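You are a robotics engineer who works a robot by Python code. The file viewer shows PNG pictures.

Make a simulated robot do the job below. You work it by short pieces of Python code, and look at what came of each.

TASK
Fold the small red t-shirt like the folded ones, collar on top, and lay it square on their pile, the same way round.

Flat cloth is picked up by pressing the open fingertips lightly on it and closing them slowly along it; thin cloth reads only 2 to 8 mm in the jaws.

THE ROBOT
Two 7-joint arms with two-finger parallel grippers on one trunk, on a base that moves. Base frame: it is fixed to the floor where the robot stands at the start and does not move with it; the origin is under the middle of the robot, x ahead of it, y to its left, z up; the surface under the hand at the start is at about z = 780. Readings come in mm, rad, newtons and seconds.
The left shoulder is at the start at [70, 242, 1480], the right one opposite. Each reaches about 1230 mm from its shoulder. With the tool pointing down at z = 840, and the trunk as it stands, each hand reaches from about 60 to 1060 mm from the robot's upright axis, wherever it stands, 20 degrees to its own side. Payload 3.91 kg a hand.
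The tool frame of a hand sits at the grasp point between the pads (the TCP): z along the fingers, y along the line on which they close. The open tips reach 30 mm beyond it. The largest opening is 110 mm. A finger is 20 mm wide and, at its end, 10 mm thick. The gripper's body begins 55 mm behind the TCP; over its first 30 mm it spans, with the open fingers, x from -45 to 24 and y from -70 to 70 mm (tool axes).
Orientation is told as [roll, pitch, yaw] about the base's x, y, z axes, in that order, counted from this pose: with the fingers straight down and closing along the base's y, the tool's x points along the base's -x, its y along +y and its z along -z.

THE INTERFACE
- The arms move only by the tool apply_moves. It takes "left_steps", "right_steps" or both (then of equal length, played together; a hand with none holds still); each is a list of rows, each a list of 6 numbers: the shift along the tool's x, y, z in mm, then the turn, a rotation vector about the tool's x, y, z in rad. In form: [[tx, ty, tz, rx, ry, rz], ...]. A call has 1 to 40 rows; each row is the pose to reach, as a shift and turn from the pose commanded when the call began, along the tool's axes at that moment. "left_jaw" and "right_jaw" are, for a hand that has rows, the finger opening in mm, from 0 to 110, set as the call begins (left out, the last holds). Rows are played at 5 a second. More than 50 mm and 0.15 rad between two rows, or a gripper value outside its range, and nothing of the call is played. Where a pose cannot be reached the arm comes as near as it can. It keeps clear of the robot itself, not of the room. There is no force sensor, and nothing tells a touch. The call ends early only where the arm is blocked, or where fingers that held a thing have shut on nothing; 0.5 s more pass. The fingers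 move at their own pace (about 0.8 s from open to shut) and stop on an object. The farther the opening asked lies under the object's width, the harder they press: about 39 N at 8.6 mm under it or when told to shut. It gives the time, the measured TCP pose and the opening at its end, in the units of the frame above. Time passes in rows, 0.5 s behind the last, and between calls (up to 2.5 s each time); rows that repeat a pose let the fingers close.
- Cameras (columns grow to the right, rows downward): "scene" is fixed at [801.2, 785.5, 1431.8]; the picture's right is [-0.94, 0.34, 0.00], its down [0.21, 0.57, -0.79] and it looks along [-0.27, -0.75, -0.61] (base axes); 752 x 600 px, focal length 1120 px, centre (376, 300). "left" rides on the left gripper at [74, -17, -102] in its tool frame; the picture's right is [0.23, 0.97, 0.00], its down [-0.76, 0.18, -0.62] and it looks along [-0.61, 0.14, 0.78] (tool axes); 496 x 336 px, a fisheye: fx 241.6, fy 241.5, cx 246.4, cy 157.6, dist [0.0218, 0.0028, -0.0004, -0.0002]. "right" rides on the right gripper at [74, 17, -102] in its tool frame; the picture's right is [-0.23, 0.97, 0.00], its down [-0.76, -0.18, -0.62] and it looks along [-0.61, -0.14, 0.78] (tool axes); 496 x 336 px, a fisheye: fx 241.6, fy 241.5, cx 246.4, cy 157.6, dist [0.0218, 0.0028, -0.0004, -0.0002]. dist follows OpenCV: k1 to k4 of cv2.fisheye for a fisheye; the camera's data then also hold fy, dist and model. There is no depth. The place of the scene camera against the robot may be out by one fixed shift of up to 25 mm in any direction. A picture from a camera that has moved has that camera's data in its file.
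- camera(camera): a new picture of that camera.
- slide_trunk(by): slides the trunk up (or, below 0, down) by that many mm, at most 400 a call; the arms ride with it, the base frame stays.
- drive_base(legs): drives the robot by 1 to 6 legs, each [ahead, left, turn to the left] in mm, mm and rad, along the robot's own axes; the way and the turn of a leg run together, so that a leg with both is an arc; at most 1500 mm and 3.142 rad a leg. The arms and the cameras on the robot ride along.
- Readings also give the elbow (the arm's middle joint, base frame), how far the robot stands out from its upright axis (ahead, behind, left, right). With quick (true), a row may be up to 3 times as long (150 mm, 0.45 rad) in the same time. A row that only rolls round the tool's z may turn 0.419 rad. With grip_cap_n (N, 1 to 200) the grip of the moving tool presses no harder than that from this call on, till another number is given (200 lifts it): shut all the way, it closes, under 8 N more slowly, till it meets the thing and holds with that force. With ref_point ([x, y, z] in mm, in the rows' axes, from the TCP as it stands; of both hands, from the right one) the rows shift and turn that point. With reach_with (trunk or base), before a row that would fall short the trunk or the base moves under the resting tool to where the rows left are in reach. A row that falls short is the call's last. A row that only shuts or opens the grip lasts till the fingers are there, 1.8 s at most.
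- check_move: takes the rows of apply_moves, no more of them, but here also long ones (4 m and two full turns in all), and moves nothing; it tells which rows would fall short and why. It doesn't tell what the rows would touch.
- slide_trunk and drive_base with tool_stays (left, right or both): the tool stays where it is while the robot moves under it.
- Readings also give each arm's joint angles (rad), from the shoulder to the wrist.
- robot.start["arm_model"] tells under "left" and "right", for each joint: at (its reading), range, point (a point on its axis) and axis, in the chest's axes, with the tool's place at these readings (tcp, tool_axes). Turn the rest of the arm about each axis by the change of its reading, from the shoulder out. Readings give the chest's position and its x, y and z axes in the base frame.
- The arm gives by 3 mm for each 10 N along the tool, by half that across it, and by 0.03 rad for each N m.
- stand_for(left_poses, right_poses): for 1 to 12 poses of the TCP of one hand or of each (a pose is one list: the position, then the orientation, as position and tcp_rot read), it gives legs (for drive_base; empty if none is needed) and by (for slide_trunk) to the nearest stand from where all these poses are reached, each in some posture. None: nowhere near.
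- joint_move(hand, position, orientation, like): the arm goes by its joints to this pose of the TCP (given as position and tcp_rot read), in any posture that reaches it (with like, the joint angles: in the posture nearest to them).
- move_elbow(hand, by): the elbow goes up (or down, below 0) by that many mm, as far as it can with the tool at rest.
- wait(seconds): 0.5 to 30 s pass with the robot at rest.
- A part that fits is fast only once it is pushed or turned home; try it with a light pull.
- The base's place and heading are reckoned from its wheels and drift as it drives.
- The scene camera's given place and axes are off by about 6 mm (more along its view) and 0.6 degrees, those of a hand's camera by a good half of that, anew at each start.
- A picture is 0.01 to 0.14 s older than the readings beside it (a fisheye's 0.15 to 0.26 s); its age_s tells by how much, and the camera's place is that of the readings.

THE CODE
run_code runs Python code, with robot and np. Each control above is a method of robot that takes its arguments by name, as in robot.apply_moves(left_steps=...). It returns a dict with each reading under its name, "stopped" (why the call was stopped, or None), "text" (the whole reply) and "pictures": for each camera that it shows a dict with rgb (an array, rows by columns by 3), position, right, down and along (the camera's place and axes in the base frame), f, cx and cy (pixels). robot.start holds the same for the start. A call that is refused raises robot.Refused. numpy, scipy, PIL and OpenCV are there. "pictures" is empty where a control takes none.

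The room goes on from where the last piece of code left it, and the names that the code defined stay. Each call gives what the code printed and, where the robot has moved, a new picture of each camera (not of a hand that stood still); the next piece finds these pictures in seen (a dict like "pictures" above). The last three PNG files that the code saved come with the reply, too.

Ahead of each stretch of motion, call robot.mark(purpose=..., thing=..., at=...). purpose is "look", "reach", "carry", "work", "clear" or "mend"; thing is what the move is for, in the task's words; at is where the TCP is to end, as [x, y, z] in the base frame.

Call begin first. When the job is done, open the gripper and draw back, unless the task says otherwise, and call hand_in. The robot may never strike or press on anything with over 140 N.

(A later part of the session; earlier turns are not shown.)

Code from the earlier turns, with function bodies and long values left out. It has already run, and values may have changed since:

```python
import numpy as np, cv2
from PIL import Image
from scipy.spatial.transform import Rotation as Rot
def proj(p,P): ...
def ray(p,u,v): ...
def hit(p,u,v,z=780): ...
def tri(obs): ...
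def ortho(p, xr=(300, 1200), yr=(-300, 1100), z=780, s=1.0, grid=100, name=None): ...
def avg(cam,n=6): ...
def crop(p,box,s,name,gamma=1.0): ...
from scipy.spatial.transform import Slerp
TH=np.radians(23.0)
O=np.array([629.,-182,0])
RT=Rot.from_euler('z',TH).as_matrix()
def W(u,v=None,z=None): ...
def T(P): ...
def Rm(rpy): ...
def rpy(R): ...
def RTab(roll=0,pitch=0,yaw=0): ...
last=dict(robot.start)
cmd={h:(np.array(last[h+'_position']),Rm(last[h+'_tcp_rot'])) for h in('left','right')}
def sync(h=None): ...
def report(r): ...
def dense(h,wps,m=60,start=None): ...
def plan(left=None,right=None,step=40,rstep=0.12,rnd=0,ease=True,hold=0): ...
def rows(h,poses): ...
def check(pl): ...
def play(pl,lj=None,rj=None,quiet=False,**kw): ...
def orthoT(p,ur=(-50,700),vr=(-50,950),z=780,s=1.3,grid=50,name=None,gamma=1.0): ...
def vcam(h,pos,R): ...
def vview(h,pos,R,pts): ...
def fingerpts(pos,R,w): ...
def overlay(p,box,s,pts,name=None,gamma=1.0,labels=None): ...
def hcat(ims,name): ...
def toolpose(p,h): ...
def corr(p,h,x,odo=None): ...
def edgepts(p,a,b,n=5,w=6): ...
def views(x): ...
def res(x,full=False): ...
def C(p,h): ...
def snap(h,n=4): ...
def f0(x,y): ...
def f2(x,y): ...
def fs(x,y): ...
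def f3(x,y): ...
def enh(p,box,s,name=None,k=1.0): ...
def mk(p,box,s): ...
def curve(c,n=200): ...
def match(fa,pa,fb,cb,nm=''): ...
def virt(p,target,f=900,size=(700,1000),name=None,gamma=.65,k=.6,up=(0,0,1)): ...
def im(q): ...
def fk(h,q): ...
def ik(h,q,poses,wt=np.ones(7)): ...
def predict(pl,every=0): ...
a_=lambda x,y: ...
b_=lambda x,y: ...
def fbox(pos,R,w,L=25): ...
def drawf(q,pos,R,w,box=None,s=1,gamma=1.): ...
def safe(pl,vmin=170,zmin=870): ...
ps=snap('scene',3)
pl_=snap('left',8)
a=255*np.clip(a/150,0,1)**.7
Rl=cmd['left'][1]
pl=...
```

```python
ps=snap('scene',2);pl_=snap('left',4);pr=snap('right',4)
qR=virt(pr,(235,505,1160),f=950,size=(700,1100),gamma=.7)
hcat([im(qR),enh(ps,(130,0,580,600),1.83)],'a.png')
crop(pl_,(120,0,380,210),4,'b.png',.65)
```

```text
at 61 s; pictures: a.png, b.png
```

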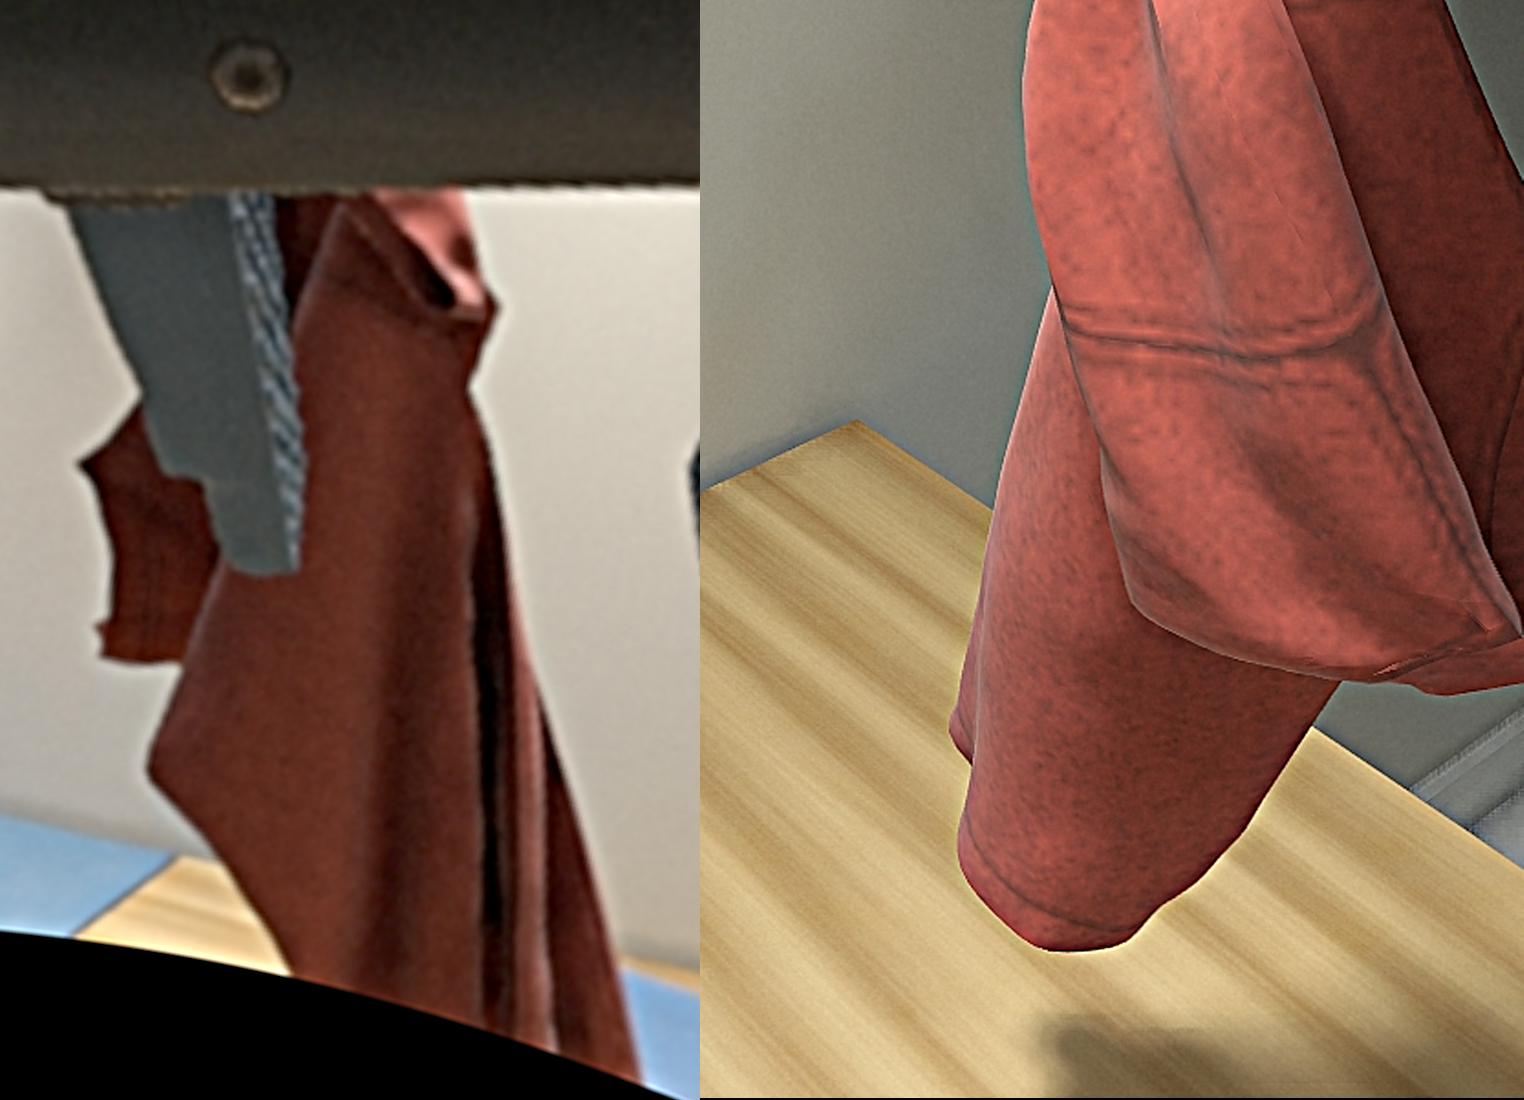

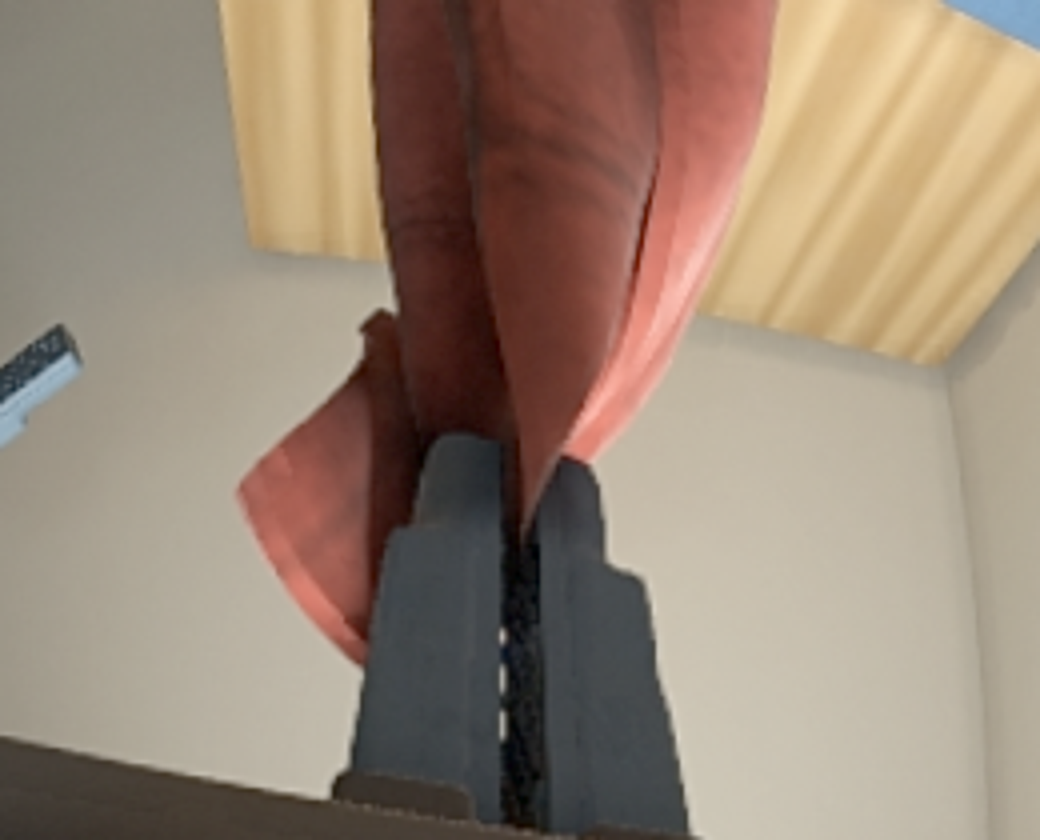

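```python
a_=mk(ps,(0,0),1);b_=lambda x,y:(qR,x,y)
crop(ps,(400,100,700,420),3,'a.png',.8)
print(T(cmd['left'][0]+30*cmd['left'][1][:,2]))
for n,o in {'neck1':[a_(630,167),b_(80,463)],'neck2':[a_(603,360),b_(98,627)]}.items():
    X,e=tri(o);print(n,T(X),np.round(e,1))
d=ray(ps,497,180);print([np.round(T(ps['position']+d*t)) for t in(420,440,460,480)])
for R in(RTab(0,-15,10),RTab(0,-25,10)):
    pl=plan(left=[(W(255,520,1290),R)],right=[(W(70,470,1190),RTab(0,-62,12))]);predict(pl);check(pl)
```

```text
[ 233.693  505.057 1304.019]
neck1 [ 193.602  588.547 1190.893] [0.8 0.8]
neck2 [ 230.568  613.298 1123.272] [0.7 0.7]
[array([ 267.,  580., 1212.]), array([ 254.,  569., 1201.]), array([ 241.,  558., 1191.]), array([ 227.,  548., 1181.])]
left 17 q [ 1.08  0.63 -0.96  1.94  1.01 -2.    1.6 ] elbow [ 155.  973. 1286.] min v/z [ 970. 1243.] wrist [ 207.  511. 1474.] min v/z [ 511. 1474.] maxerr 0.1
right 17 q [ 0.09  0.05 -0.49  2.33  0.16 -1.3  -0.03] elbow [-460.  376.  943.] min v/z [284. 943.] wrist [ -94.  435. 1279.] min v/z [ 345. 1279.] maxerr 0.2
17 rows: every row is in reach
left 17 q [ 1.09  0.64 -1.02  2.    0.84 -1.99  1.6 ] elbow [ 156.  976. 1291.] min v/z [ 971. 1232.] wrist [ 176.  506. 1462.] min v/z [ 506. 1462.] maxerr 0.1
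right 17 q [ 0.09  0.05 -0.49  2.33  0.16 -1.3  -0.03] elbow [-460.  376.  943.] min v/z [284. 943.] wrist [ -94.  435. 1279.] min v/z [ 345. 1279.] maxerr 0.2
17 rows: every row is in reach
at 62 s; pictures: scene, a.png
```

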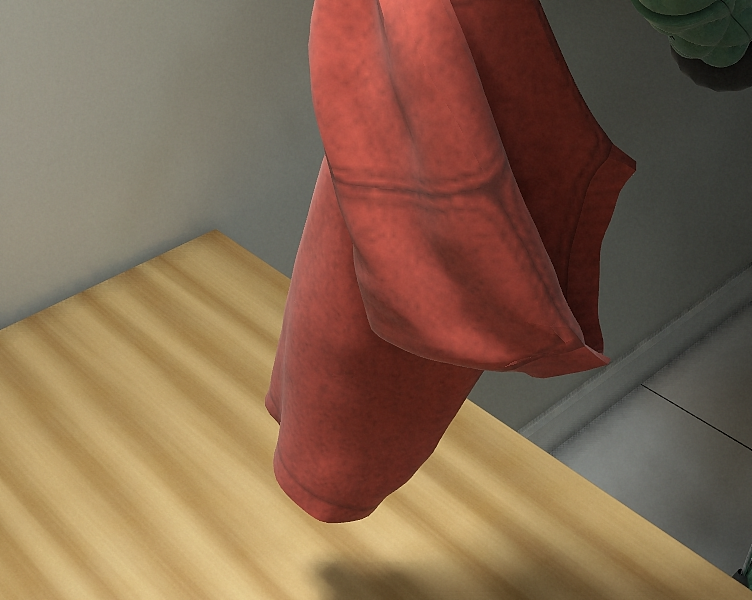

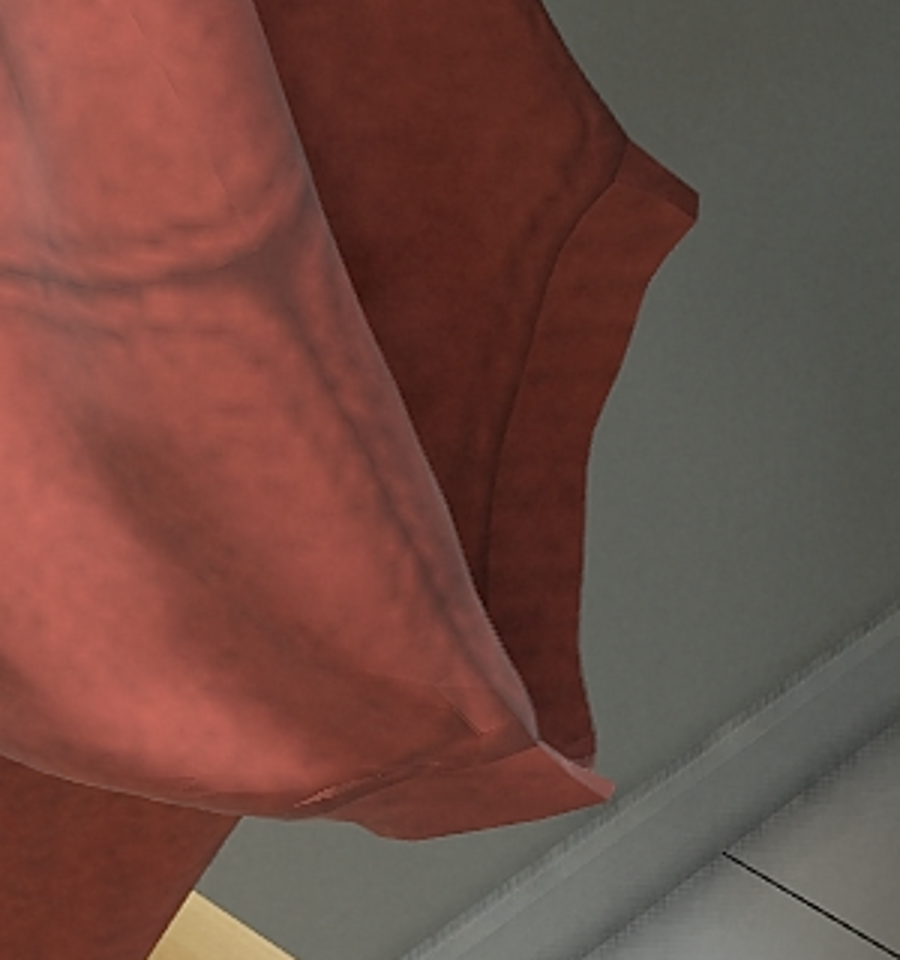

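```python
robot.mark(purpose='reach',thing='second shoulder of the small red t-shirt',at=W(85,490,1195).tolist())
pl=plan(left=[(W(265,500,1290),RTab(0,-30,5))],right=[(W(85,490,1195),RTab(0,-62,8))],step=25,rstep=.1,hold=2)
safe(pl,vmin=220)
r=play(pl,rj=50)
```

```text
left 21 q [ 1.03  0.58 -0.95  1.99  0.67 -2.    1.44] elbow [ 147.  951. 1257.] min v/z [ 948. 1224.] wrist [ 170.  492. 1455.] min v/z [ 492. 1455.] maxerr 0.1
right 21 q [ 0.1  -0.   -0.54  2.31  0.03 -1.31  0.03] elbow [-443.  402.  944.] min v/z [284. 944.] wrist [ -81.  467. 1284.] min v/z [ 345. 1284.] maxerr 0.1
21 rows: every row is in reach
t=66.3 stopped=None
 left: T[ 264.1  497.7 1290.9] rpyT[  0.1 -30.2   5.1] w=3.0 err=[-0.9 -2.3  0.9] elbowT[ 169.  971. 1319.] q=[ 1.18  0.64 -1.13  2.01  0.79 -1.92  1.57]
 right: T[  84.6  490.4 1194.9] rpyT[ -0.1 -62.    8.3] w=50.4 err=[-0.4  0.4 -0.1] elbowT[-449.  404.  944.] q=[ 0.09  0.   -0.54  2.33  0.03 -1.31  0.03]
at 66 s; pictures: scene, right, left
```

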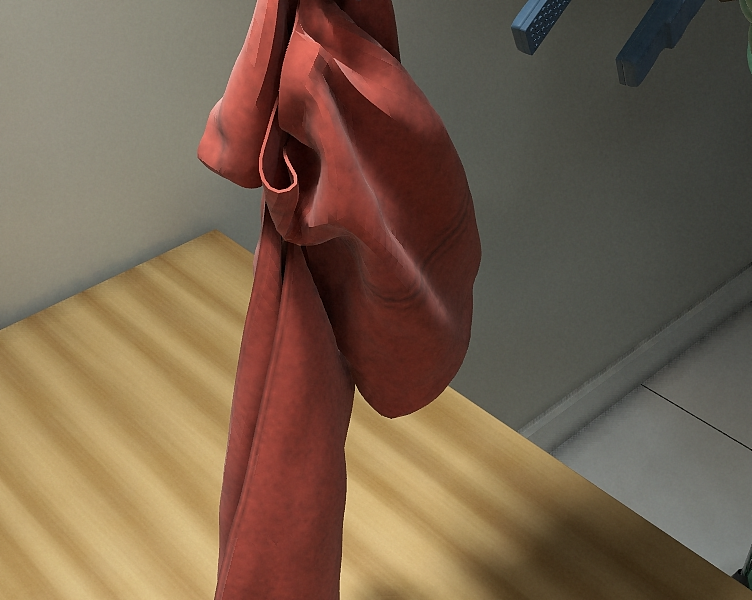

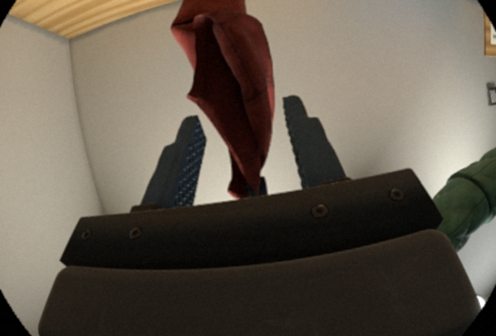

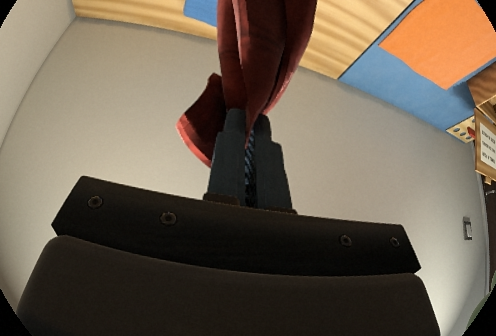

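```python
ps=snap('scene',2);pr=snap('right',6)
qR=virt(pr,(220,495,1160),f=1200,size=(800,1000),gamma=.55)
hcat([im(qR),enh(ps,(200,0,600,400),2.5)],'a.png')
```

```text
at 67 s; pictures: a.png
```

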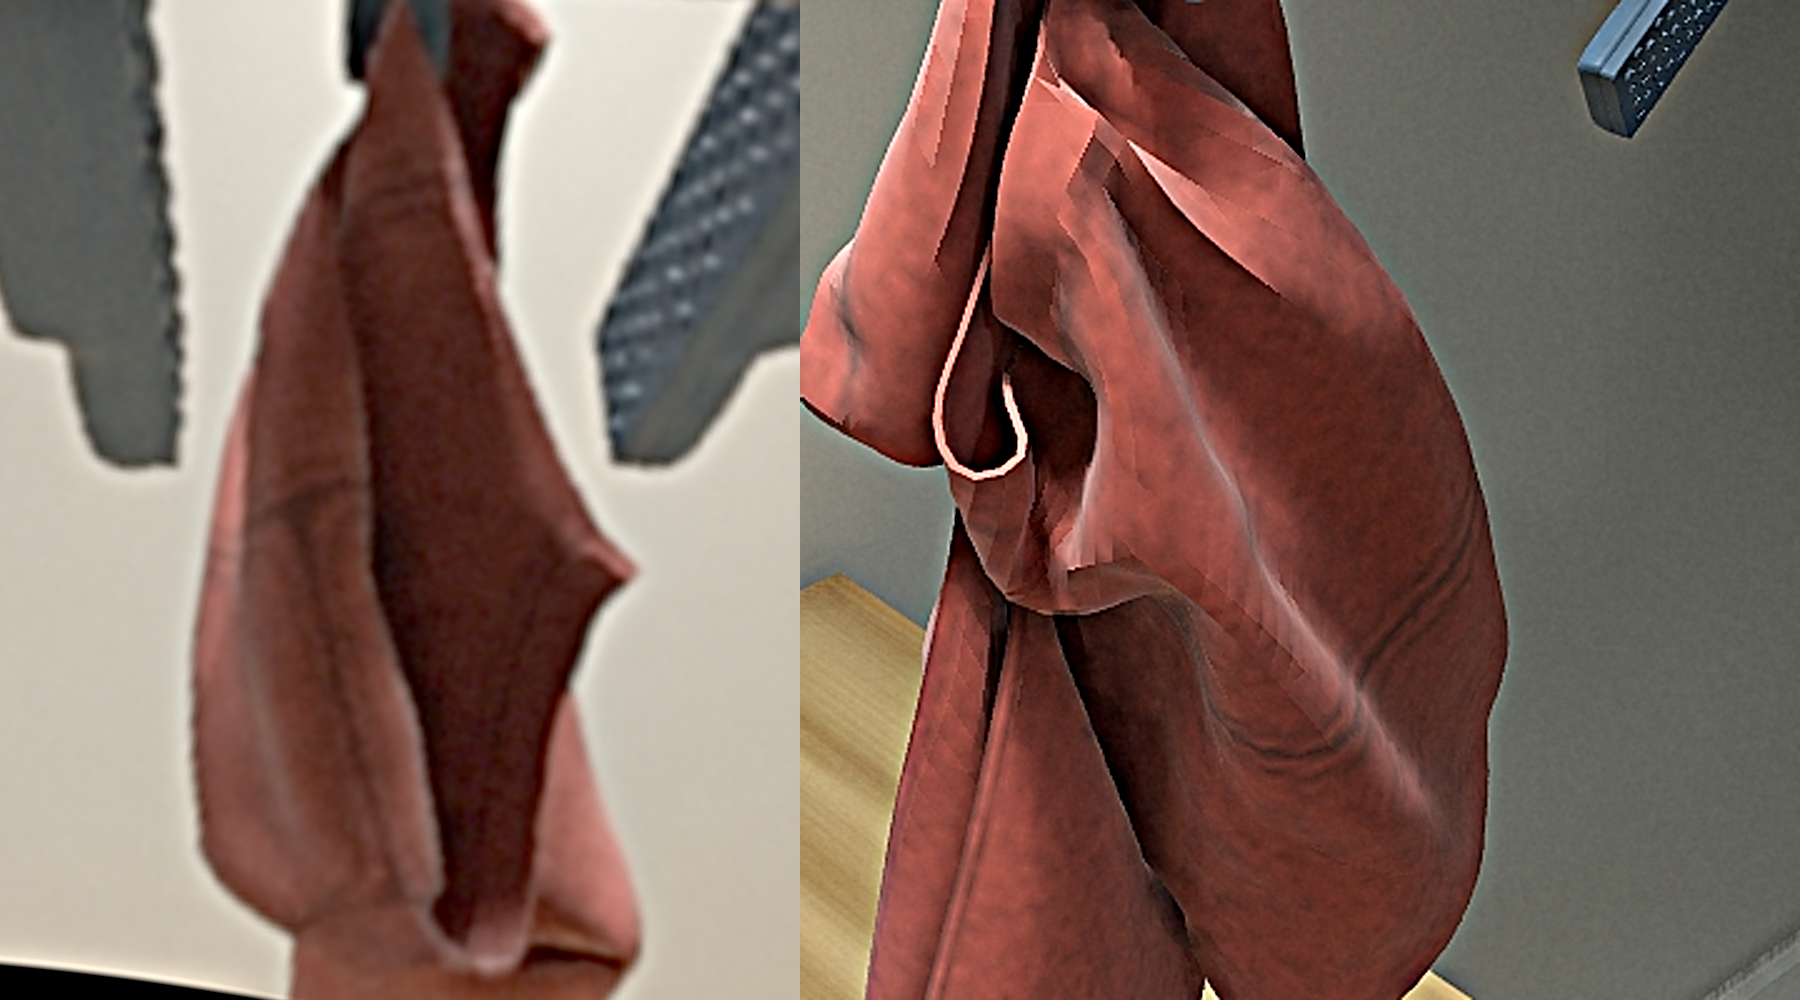

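```python
a_=lambda x,y:(ps,200+(x-800)/2.5-.5,y/2.5-.5);b_=lambda x,y:(qR,x,y)
sil=[(1300,160),(1400,295),(1450,410),(1478,500),(1495,580),(1507,650),(1490,720)]
match(b_,[(298,508),(255,520),(360,485),(290,400),(270,400),(300,300),(330,640),(360,780)],a_,sil,'sil')
match(a_,[(1465,515),(1420,590),(1370,660)],b_,[(298,508),(250,525),(235,545),(210,548)],'armhole')
for xy in[(635,572),(545,555),(400,190)]:
    d=ray(qR,*xy);print(xy,[np.round(T(qR['position']+d*t)) for t in(230,260,290)])
```

```text
sil (298, 508) [ 212.  516. 1159.] 0.1
sil (255, 520) [ 218.  526. 1156.] 0.1
sil (360, 485) [ 204.  503. 1164.] 0.1
sil (290, 400) [ 224.  519. 1181.] 0.0
sil (270, 400) [ 227.  524. 1181.] 0.1
sil (300, 300) [ 235.  518. 1204.] 0.0
sil (330, 640) [ 197.  508. 1134.] 0.0
sil (360, 780) [ 184.  502. 1110.] 0.0
armhole (1465, 515) [ 222.  526. 1155.] 0.0
armhole (1420, 590) [ 240.  532. 1150.] 0.0
armhole (1370, 660) [ 257.  537. 1146.] 0.0
(635, 572) [array([ 189.,  450., 1149.]), array([ 218.,  445., 1145.]), array([ 247.,  440., 1141.])]
(545, 555) [array([ 192.,  467., 1152.]), array([ 221.,  464., 1148.]), array([ 251.,  461., 1145.])]
(400, 190) [array([ 191.,  495., 1220.]), array([ 220.,  495., 1225.]), array([ 250.,  495., 1231.])]
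at 67 s; pictures: none, as the robot has not moved
```

```python
RR=RTab(0,-60,10);gR=W(238,519,1159)-30*RR[:,2]
robot.mark(purpose='reach',thing='second shoulder of the small red t-shirt',at=gR.tolist())
pl=plan(right=[(gR-55*RR[:,2],RR),(gR,RR)],step=24,rstep=.1,rnd=.5);safe(pl,vmin=220)
r=play(pl,rj=42)
ps=snap('scene',2);pr=snap('right',4)
qR=virt(pr,(230,515,1165),f=700,size=(800,900),gamma=.55)
hcat([im(qR),enh(ps,(250,0,610,360),2.5)],'a.png')
```

```text
right 7 q [ 0.26 -0.09 -0.54  2.01  0.06 -1.24  0.01] elbow [-344.  413.  969.] min v/z [404. 946.] wrist [  50.  486. 1269.] min v/z [ 468. 1269.] maxerr 0.1
7 rows: every row is in reach
t=68.8 stopped=None
 left: T[ 264.3  498.1 1290.2] rpyT[  0.1 -30.2   5. ] w=3.0 err=[-0.7 -1.9  0.2] elbowT[ 169.  971. 1319.] q=[ 1.18  0.64 -1.13  2.01  0.79 -1.93  1.57]
 right: T[ 212.3  515.7 1173.7] rpyT[  0.2 -60.1   9.6] w=42.5 err=[-0.2  1.2 -0.3] elbowT[-350.  414.  968.] q=[ 0.26 -0.08 -0.54  2.05  0.06 -1.25  0.02]
at 69 s; pictures: scene, right, a.png
```

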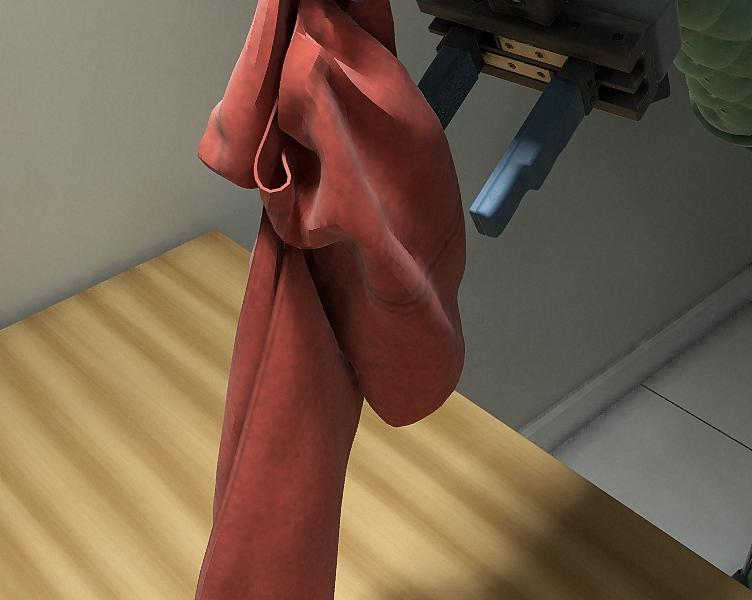

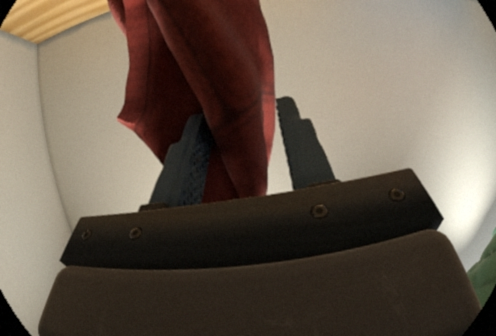

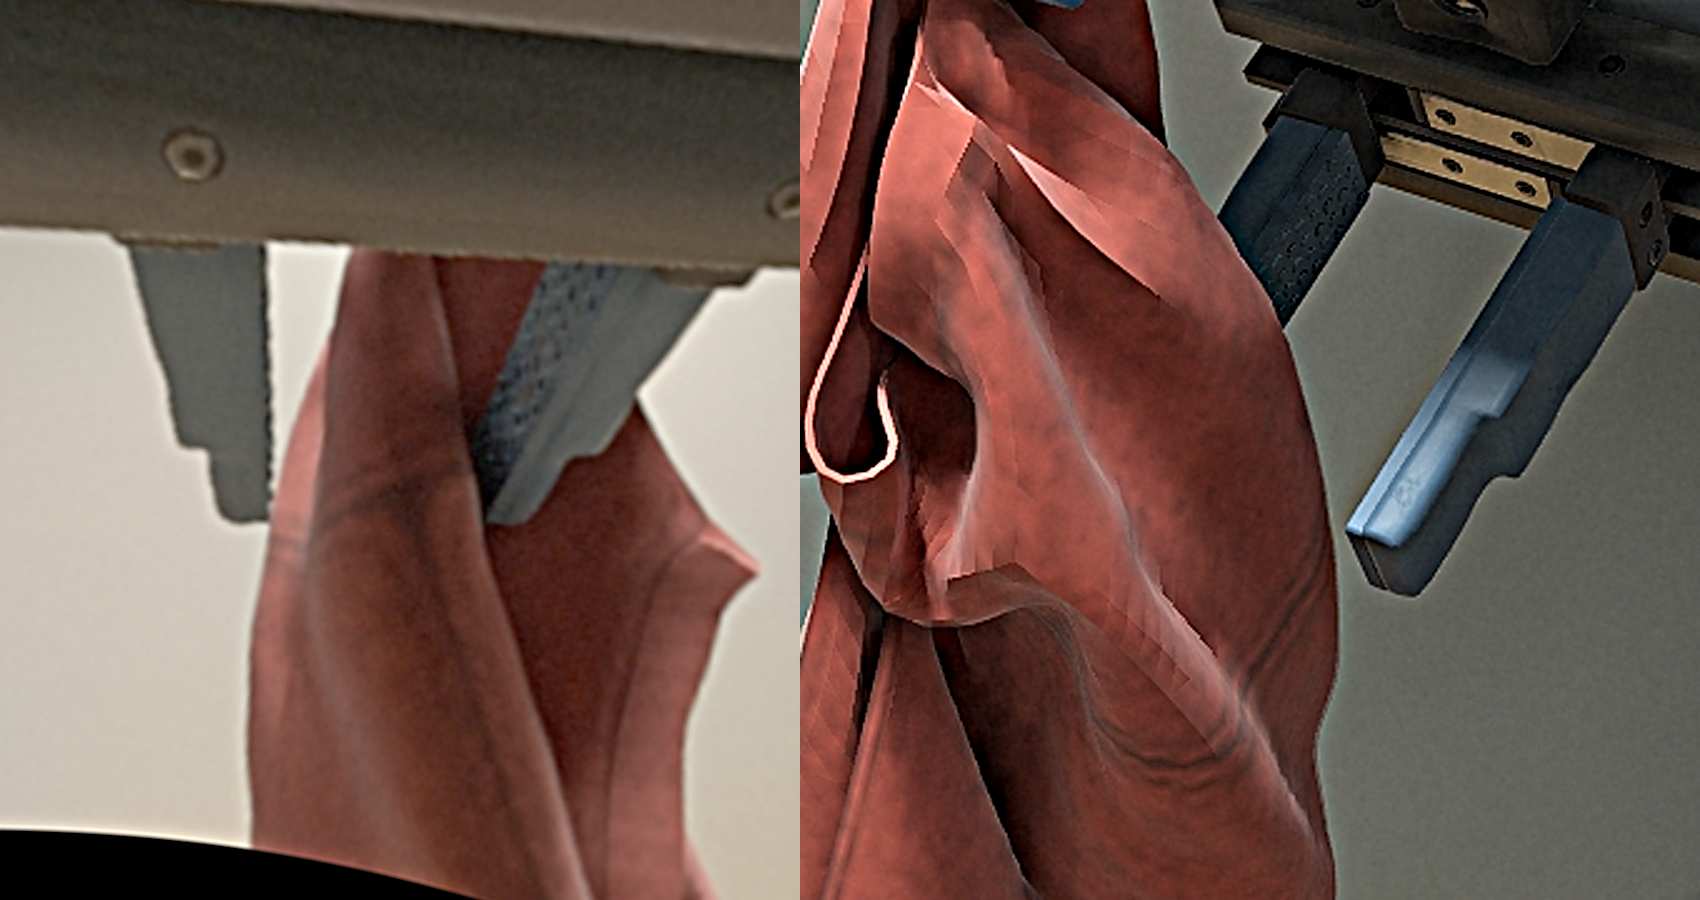

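```python
a_=lambda x,y:(ps,250+(x-800)/2.5-.5,y/2.5-.5);b_=lambda x,y:(qR,x,y)
match(b_,[(412,480),(330,520),(400,380)],a_,[(1170,160),(1285,335),(1320,450),(1335,540),(1338,660)],'sil')
g2=gR+9*RR[:,2]+RT@np.array([0,-3,0.])
robot.mark(purpose='reach',thing='second shoulder of the small red t-shirt',at=g2.tolist())
r=play(plan(right=[(g2,RR)],ease=False,hold=2),rj=0)
ps=snap('scene',2);pr=snap('right',4)
qR=virt(pr,(230,515,1165),f=700,size=(800,900),gamma=.55)
hcat([im(qR),enh(ps,(250,0,610,360),2.5)],'a.png')
```

```text
sil (412, 480) [ 214.  513. 1159.] 0.0
sil (330, 520) [ 226.  528. 1151.] 0.0
sil (400, 380) [ 222.  515. 1178.] 0.0
t=70.2 stopped=None
 left: T[ 264.4  498.2 1290.2] rpyT[  0.1 -30.2   5. ] w=3.0 err=[-0.6 -1.8  0.2] elbowT[ 169.  971. 1319.] q=[ 1.18  0.64 -1.13  2.01  0.79 -1.93  1.57]
 right: T[ 219.9  513.8 1169.1] rpyT[  0.2 -59.9   9.7] w=2.5 err=[-0.2  1.  -0.4] elbowT[-346.  413.  969.] q=[ 0.26 -0.09 -0.54  2.02  0.06 -1.24  0.02]
at 70 s; pictures: scene, right, a.png
```

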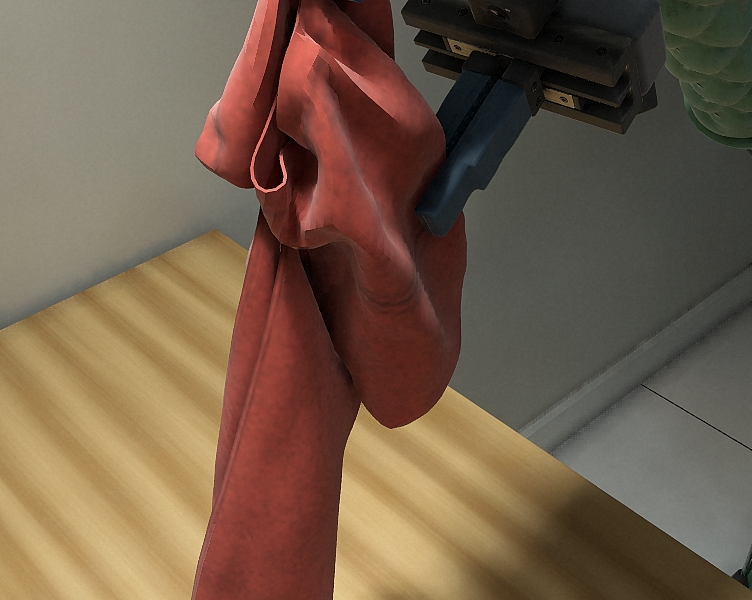

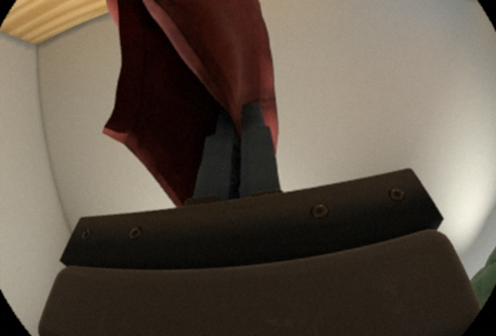

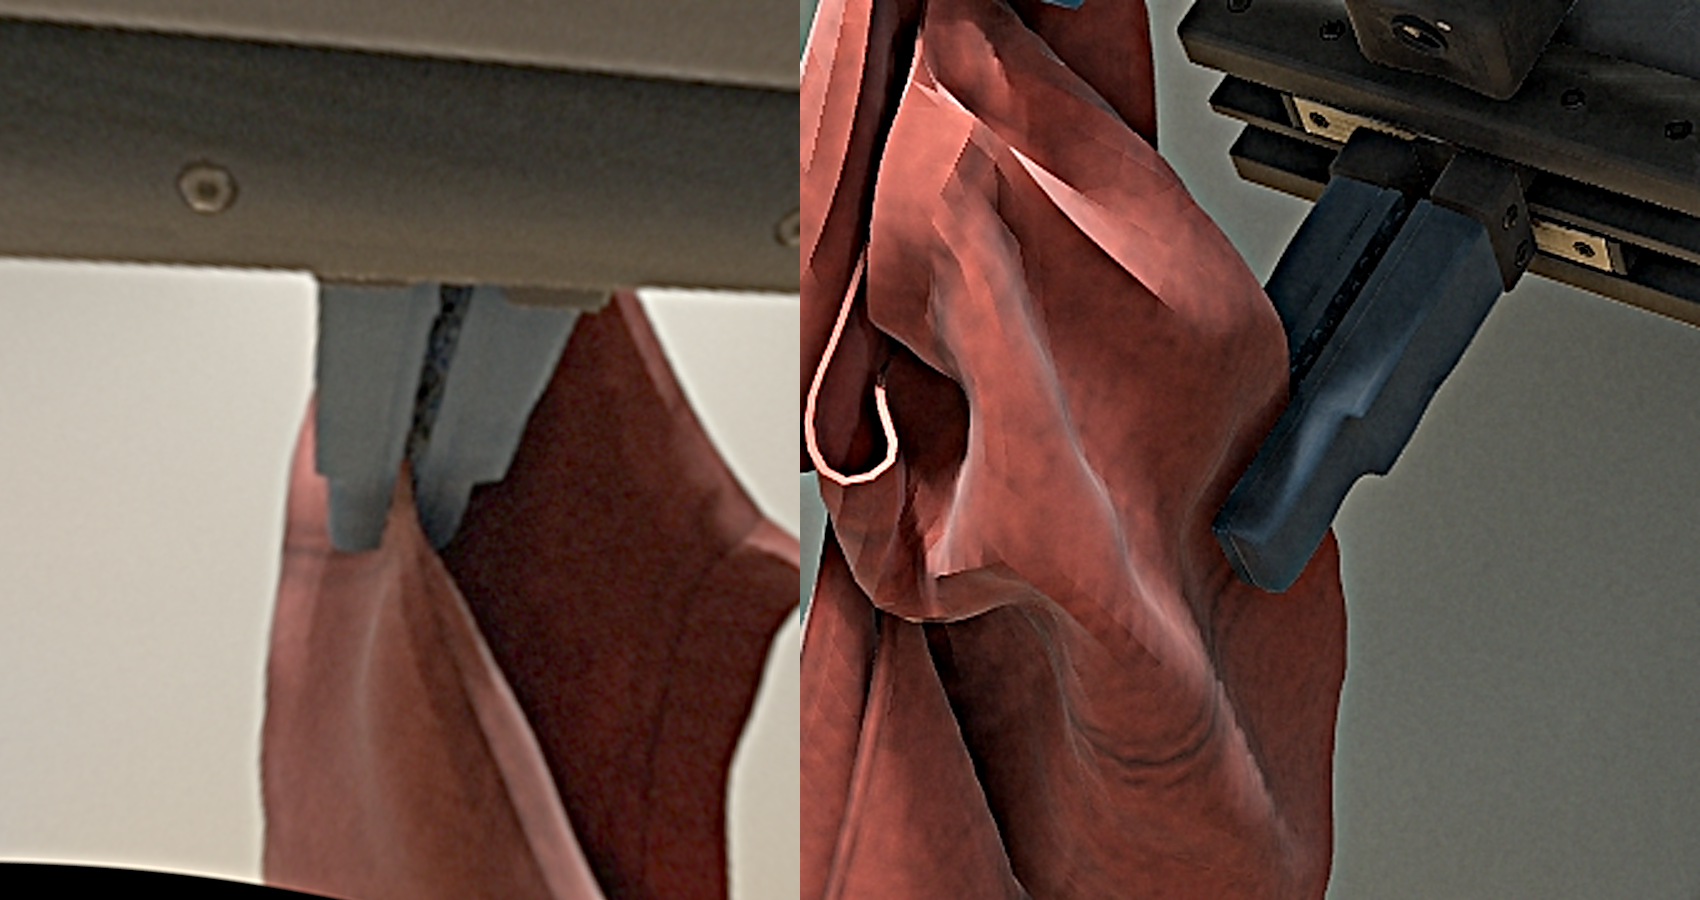

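```python
tg=cmd['left'][0]+RT@np.array([18,-4,38.])
robot.mark(purpose='mend',thing='the small red t-shirt: free the nipped cuff',at=tg.tolist())
r=play(plan(left=[(tg,None)],step=10),grip_cap_n=4)
ps=snap('scene',2);pl_=snap('left',4)
hcat([crop(pl_,(120,0,380,210),4,None,.65),enh(ps,(150,0,560,360),2.3)],'a.png')
```

```text
t=71.9 stopped=None
 left: T[ 281.6  494.3 1329.1] rpyT[ -0.  -30.1   5. ] w=3.4 err=[-1.4 -1.7  1.1] elbowT[ 186.  978. 1403.] q=[ 1.37  0.67 -1.29  1.97  0.94 -1.84  1.63]
 right: T[ 219.6  513.8 1169.2] rpyT[  0.2 -59.9   9.7] w=2.5 err=[-0.5  1.  -0.3] elbowT[-347.  412.  969.] q=[ 0.26 -0.08 -0.54  2.02  0.06 -1.24  0.02]
at 72 s; pictures: scene, left, a.png
```

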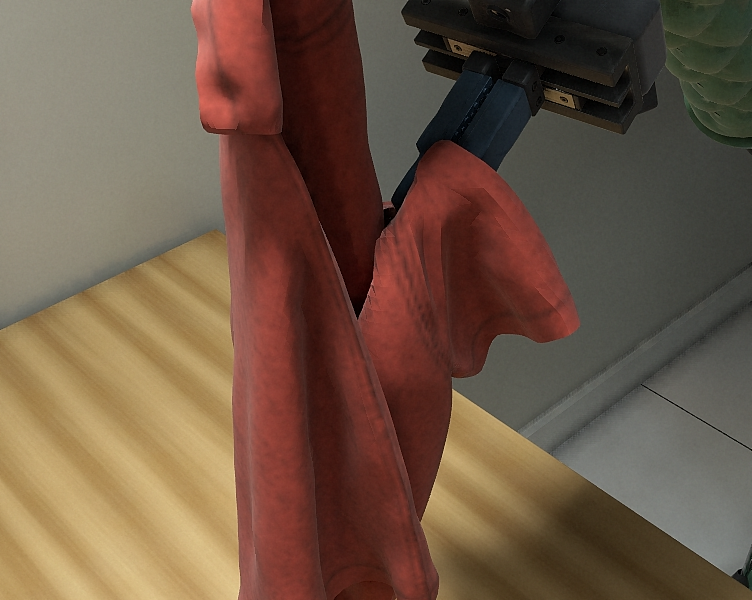

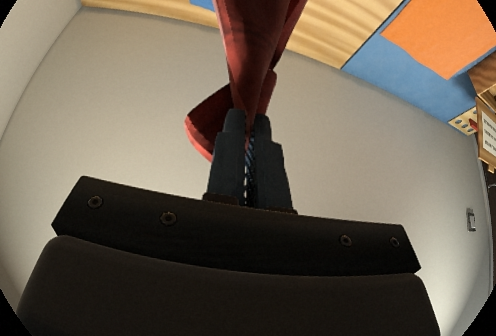

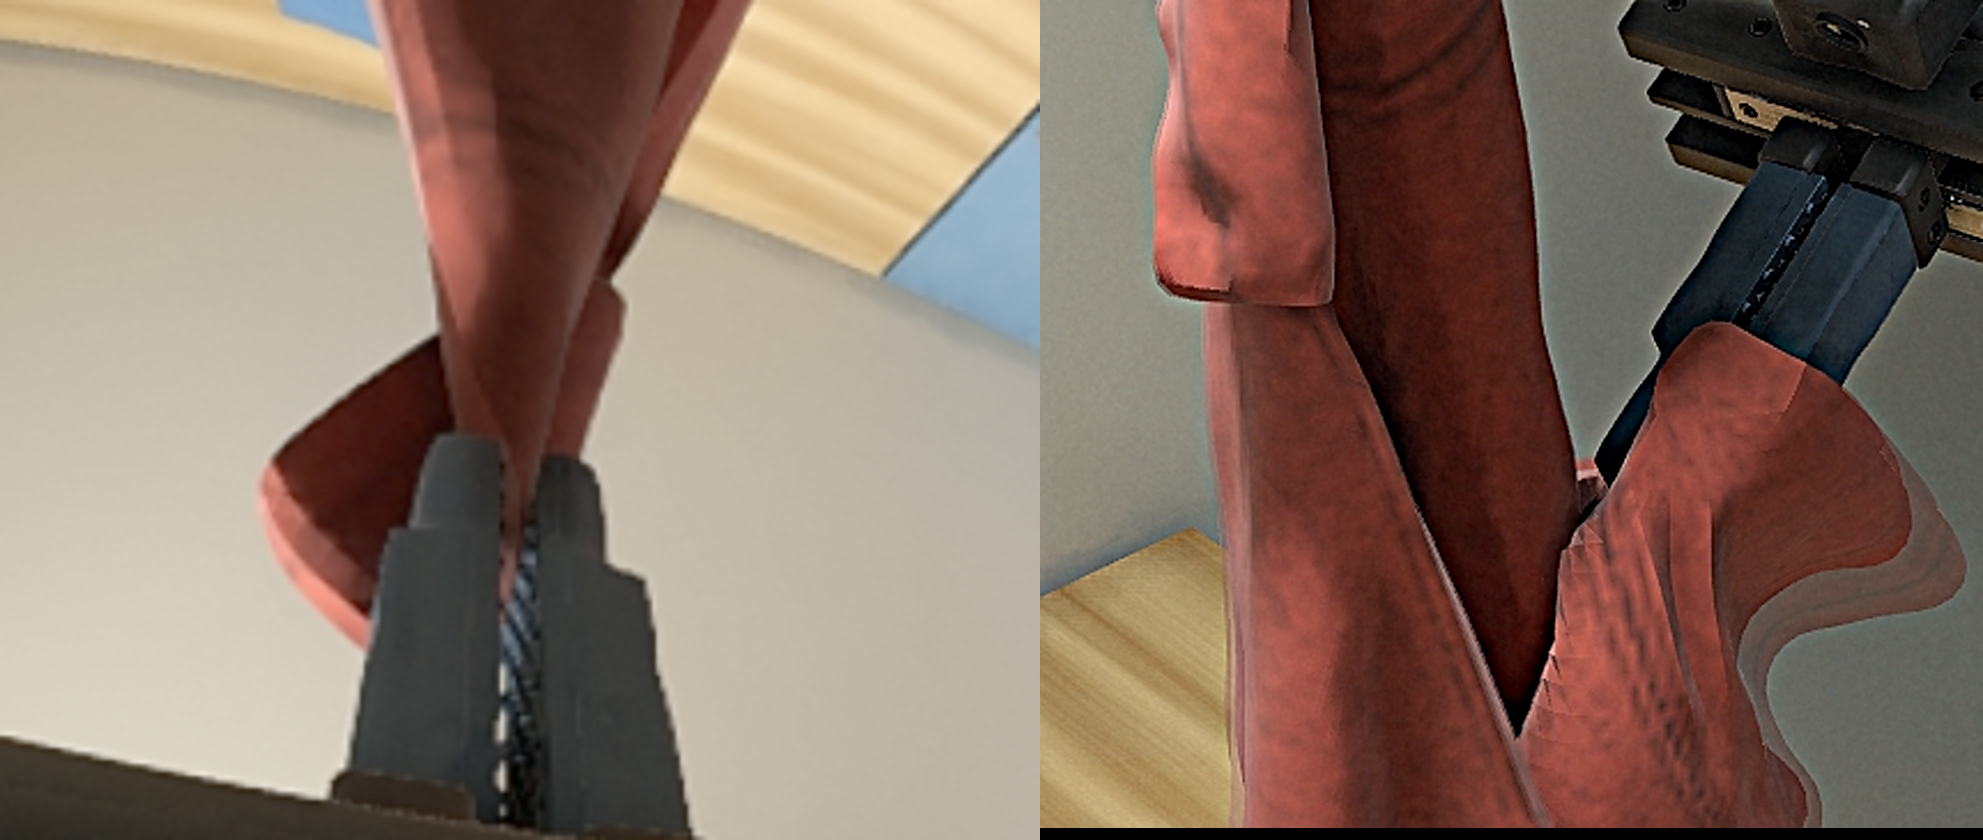

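```python
RLh=RTab(0,15,0);RRh=RTab(0,22,160)
def gp(P,R,d=18): return W(P)-d*R[:,2]
Rmid=Slerp([0,1],Rot.from_matrix([cmd['right'][1],RRh]))(.5).as_matrix();print(RT.T@Rmid,np.degrees((Rot.from_matrix(cmd['right'][1]).inv()*Rot.from_matrix(RRh)).magnitude()))
pl=plan(left=[(gp((350,500,1195),RLh),RLh)],right=[(gp((60,500,1212),RRh),RRh)],step=25,rstep=.13,hold=2)
print([round(float(np.linalg.norm((a[0]+18*a[1][:,2])-(b[0]+18*b[1][:,2])))) for a,b in zip(pl['left'],pl['right'])])
predict(pl);check(pl)
```

```text
[[ 0.09  -0.845  0.528]
 [-0.957  0.074  0.281]
 [-0.276 -0.53  -0.802]] 157.4716207721297
[161, 159, 157, 157, 158, 160, 163, 167, 172, 178, 184, 192, 199, 208, 216, 226, 235, 245, 254, 265, 275, 285, 290, 290, 290]
left 25 q [ 1.23  0.6  -1.18  1.45  1.51 -1.81  1.22] elbow [ 179.  943. 1335.] min v/z [ 943. 1335.] wrist [ 404.  500. 1396.] min v/z [ 488. 1396.] maxerr 0.2
right 25 q [ 1.06  0.38 -1.25  2.22  0.83 -1.94 -1.65] elbow [-174.   84. 1236.] min v/z [ 84. 972.] wrist [ -13.  527. 1405.] min v/z [ 450. 1268.] maxerr 0.0
25 rows: every row is in reach
at 75 s; pictures: scene
```

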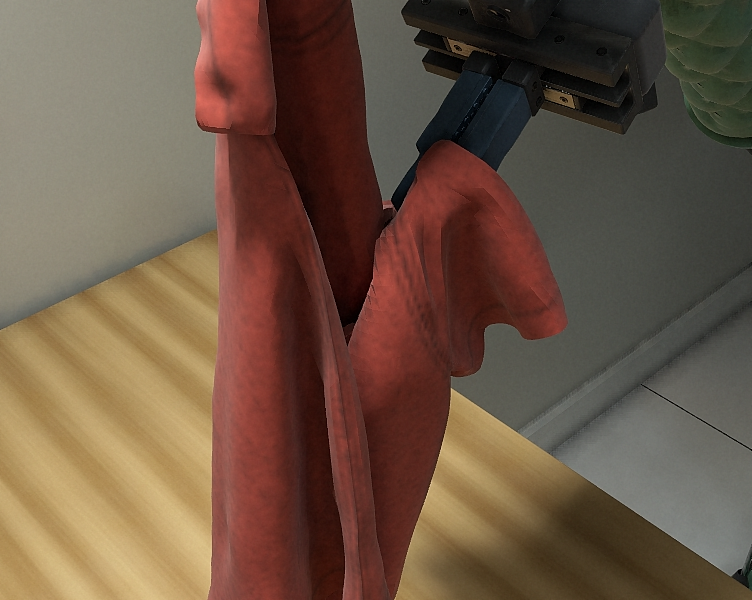

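```python
for yaw,pit in[(165,40),(165,50),(170,50),(160,50)]:
    RRh=RTab(0,pit,yaw)
    pl=plan(left=[(gp((355,540,1165),RLh),RLh)],right=[(gp((65,540,1182),RRh),RRh)],step=25,rstep=.13,hold=2)
    o=ik('right',last['right_joint angles'],pl['right']);print(yaw,pit,'q6 min',round(min(x[0][5] for x in o),2));predict({'right':pl['right']})
    print('  mid cam side',np.round(RT.T@pl['right'][len(pl['right'])//2][1][:,0],2))
predict(pl)
```

```text
165 40 q6 min -1.84
right 26 q [ 1.07  0.36 -1.45  2.27  0.44 -1.84 -1.64] elbow [-165.   96. 1233.] min v/z [ 96. 971.] wrist [ -64.  575. 1341.] min v/z [ 480. 1267.] maxerr 0.0
  mid cam side [ 0.23 -0.97  0.06]
165 50 q6 min -1.83
right 26 q [ 1.07  0.36 -1.52  2.3   0.22 -1.83 -1.62] elbow [-169.   95. 1229.] min v/z [ 95. 971.] wrist [ -89.  581. 1316.] min v/z [ 484. 1267.] maxerr 0.0
  mid cam side [ 0.16 -0.98  0.14]
170 50 q6 min -1.75
right 26 q [ 1.07  0.39 -1.52  2.31  0.23 -1.75 -1.68] elbow [-178.   81. 1233.] min v/z [ 81. 971.] wrist [ -92.  568. 1316.] min v/z [ 484. 1267.] maxerr 0.0
  mid cam side [ 0.21 -0.97  0.15]
160 50 q6 min -1.91
right 25 q [ 1.06  0.33 -1.52  2.28  0.22 -1.91 -1.57] elbow [-160.  108. 1226.] min v/z [108. 972.] wrist [ -85.  594. 1316.] min v/z [ 484. 1267.] maxerr 0.0
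  mid cam side [ 0.08 -0.99  0.1 ]
left 25 q [ 1.19  0.66 -1.19  1.47  1.5  -1.78  1.18] elbow [ 170.  978. 1327.] min v/z [ 978. 1327.] wrist [ 409.  540. 1366.] min v/z [ 489. 1366.] maxerr 0.2
right 25 q [ 1.06  0.33 -1.52  2.28  0.22 -1.91 -1.57] elbow [-160.  108. 1226.] min v/z [108. 972.] wrist [ -85.  594. 1316.] min v/z [ 484. 1267.] maxerr 0.0
at 75 s; pictures: none, as the robot has not moved
```

```python
import copy
def simbase(u,v,hd,dz=0):
    # returns leg and sets last/cmd as if driven (hands ride along)
    x,y,th=last['robot x, y, heading'];P=W(u,v,0);th2=TH+np.radians(hd);Q=Rot.from_euler('z',th2-th).as_matrix();b=np.array([x,y,0])
    f=lambda p:Q@(np.array(p)-b)+P+[0,0,dz]
    last['chest position']=f(last['chest position']);last['chest axes']=np.array(last['chest axes'])@Q.T
    for h in cmd: cmd[h]=(f(cmd[h][0]),Q@cmd[h][1])
def simplay(pl,lab=''):
    print(lab,end=' ');predict(pl)
    for h in pl:
        last[h+'_joint angles']=ik(h,last[h+'_joint angles'],pl[h])[-1][0];cmd[h]=pl[h][-1]
sv=(copy.deepcopy(last),copy.deepcopy(cmd))
for st in[(-385,700,-35),(-390,740,-45)]:
    print('STAND',st);simbase(*st)
    RRh=RTab(0,50,170)
    simplay(plan(left=[(gp((335,560,1165),RLh),RLh)],right=[(gp((45,560,1182),RRh),RRh)]),'spread')
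    RLe=RTab(45,0,0)@Rot.from_euler('y',15,degrees=True).as_matrix()
    RRe=RT@Rot.from_euler('x',45,degrees=True).as_matrix()@RT.T@RTab(0,30,175)
    print(T(O+RLe[:,2]),T(O+RRe[:,2]))
    simplay(plan(left=[(gp((340,660,1150),RLh),RLh),(gp((340,295,800),RLe),RLe)],right=[(gp((40,660,1167),RRh),RRh),(gp((40,275,800),RRe),RRe)]),'lay')
    for nm,l,r_ in[('far',(330,610),(380,340)),('near',(50,610),(20,340)),('half',(255,250),(115,250)),('pile',(565,550),(425,570))]:
        simplay(plan(left=[(W(*l,810),RTab(0,0,0))],right=[(W(*r_,810),RTab(0,0,0))]),nm)
    last.update(copy.deepcopy(sv[0]));cmd.update(copy.deepcopy(sv[1]))
```

```text
STAND (-385, 700, -35)
spread left 27 q [ 1.06  1.01 -1.15  1.92  1.58 -1.67  1.48] elbow [ 297. 1051. 1339.] min v/z [ 864. 1339.] wrist [ 389.  560. 1366.] min v/z [ 381. 1366.] maxerr 0.2
right 27 q [ 1.04  0.28 -1.66  2.48  0.16 -1.85 -1.68] elbow [-158.  101. 1207.] min v/z [ 98. 970.] wrist [-112.  588. 1316.] min v/z [ 404. 1266.] maxerr 0.0
[-0.259  0.683 -0.683] [ 0.498  0.582 -0.643]
lay left 18 q [ 1.03 -0.07 -1.61  0.33  1.27 -1.85  1.19] elbow [ 145.  528. 1202.] min v/z [ 528. 1202.] wrist [383. 165. 953.] min v/z [165. 953.] maxerr 16.3
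right 18 q [ 1.3   0.65 -2.39  1.7   0.79  0.2  -1.77] elbow [-295.  -38. 1334.] min v/z [ -45. 1164.] wrist [-64. 154. 934.] min v/z [154. 934.] maxerr 0.1
far left 25 q [ 0.83  0.93 -1.52  1.69  1.03 -1.1   1.49] elbow [ 262. 1042. 1243.] min v/z [ 512. 1195.] wrist [ 330.  610. 1000.] min v/z [167. 949.] maxerr 6.7
right 25 q [ 0.73 -0.1  -0.9   0.85  0.5  -1.44  0.1 ] elbow [-110.  307. 1097.] min v/z [ -38. 1052.] wrist [ 380.  340. 1000.] min v/z [159. 934.] maxerr 0.1
near left 11 q [ 0.64  0.87 -1.61  2.09  0.64 -1.27  1.99] elbow [ 220. 1046. 1179.] min v/z [1045. 1179.] wrist [  50.  610. 1000.] min v/z [ 610. 1000.] maxerr 0.2
right 11 q [ 0.25  0.44 -0.89  1.84  0.47 -1.64  0.31] elbow [-462.  204.  999.] min v/z [204. 997.] wrist [  20.  340. 1000.] min v/z [ 340. 1000.] maxerr 0.1
half left 12 q [ 0.92  0.32 -1.47  1.24  1.01 -1.28  1.59] elbow [ 233.  723. 1163.] min v/z [ 723. 1156.] wrist [ 255.  250. 1000.] min v/z [ 250. 1000.] maxerr 0.0
right 12 q [ 0.41  0.38 -0.85  1.6   0.55 -1.6   0.17] elbow [-381.  183. 1018.] min v/z [ 183. 1000.] wrist [ 115.  250. 1000.] min v/z [ 250. 1000.] maxerr 0.1
pile left 13 q [ 0.93  0.68 -1.37  1.03  1.25 -1.14  0.98] elbow [ 286.  902. 1221.] min v/z [ 734. 1166.] wrist [ 565.  550. 1000.] min v/z [ 263. 1000.] maxerr 0.2
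right 13 q [ 0.78 -0.39 -1.06  0.59  0.51 -1.34  0.3 ] elbow [ -38.  447. 1145.] min v/z [ 191. 1013.] wrist [ 425.  570. 1000.] min v/z [ 263. 1000.] maxerr 0.1
STAND (-390, 740, -45)
spread left 28 q [ 1.02  1.19 -1.13  1.96  1.62 -1.59  1.52] elbow [ 323. 1056. 1371.] min v/z [ 775. 1364.] wrist [ 389.  560. 1366.] min v/z [ 317. 1366.] maxerr 0.2
right 28 q [-0.39 -0.4  -0.8   2.42 -0.42 -1.44  2.81] elbow [-458.  794. 1019.] min v/z [453. 966.] wrist [-112.  588. 1316.] min v/z [ 364. 1265.] maxerr 0.1
[-0.259  0.683 -0.683] [ 0.498  0.582 -0.643]
lay left 18 q [ 1.03  0.02 -1.54  0.25  1.28 -1.85  1.17] elbow [ 144.  513. 1201.] min v/z [ 513. 1201.] wrist [389. 158. 947.] min v/z [158. 947.] maxerr 7.1
right 18 q [ 0.07 -0.17  0.08  1.56  0.69 -1.71  2.67] elbow [-396.  528.  950.] min v/z [528. 950.] wrist [-64. 154. 934.] min v/z [154. 934.] maxerr 0.2
far left 25 q [ 0.72  1.06 -1.42  1.72  1.03 -1.06  1.56] elbow [ 294. 1036. 1261.] min v/z [ 511. 1193.] wrist [ 330.  610. 1000.] min v/z [162. 944.] maxerr 0.1
code26:23: RuntimeWarning: divide by zero encountered in scalar divide
  q=np.clip(q+dq*min(1,.1/np.abs(dq).max()),rg[:,0],rg[:,1])
right 25 q [ 0.27 -0.31 -0.12  0.8   1.37 -0.07  3.  ] elbow [-268.  511.  995.] min v/z [511. 952.] wrist [132. 329. 754.] min v/z [159. 749.] maxerr 516.5
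near left 11 q [ 0.55  0.95 -1.51  2.1   0.64 -1.24  2.08] elbow [ 257. 1025. 1189.] min v/z [1025. 1189.] wrist [  50.  610. 1000.] min v/z [ 610. 1000.] maxerr 0.2
right 11 q [-0.19 -0.31 -0.12  1.32  1.37 -0.07  3.  ] elbow [-436.  678.  969.] min v/z [528. 965.] wrist [-53. 444. 747.] min v/z [340. 747.] maxerr 513.5
half left 12 q [ 0.88  0.45 -1.38  1.27  1.01 -1.27  1.63] elbow [ 252.  722. 1166.] min v/z [ 722. 1162.] wrist [ 255.  250. 1000.] min v/z [ 250. 1000.] maxerr 0.0
right 12 q [-0.26 -0.31 -0.12  1.48  1.37 -0.07  3.  ] elbow [-461.  703.  974.] min v/z [678. 969.] wrist [-78. 441. 787.] min v/z [428. 749.] maxerr 486.0
pile left 13 q [ 0.85  0.83 -1.29  1.09  1.27 -1.11  1.04] elbow [ 309.  913. 1230.] min v/z [ 734. 1168.] wrist [ 565.  550. 1000.] min v/z [ 263. 1000.] maxerr 0.2
right 13 q [ 0.14 -0.31 -0.12  0.86  1.37 -0.07  3.  ] elbow [-314.  557.  976.] min v/z [557. 965.] wrist [ 70. 387. 704.] min v/z [387. 704.] maxerr 594.1
at 75 s; pictures: none, as the robot has not moved
```

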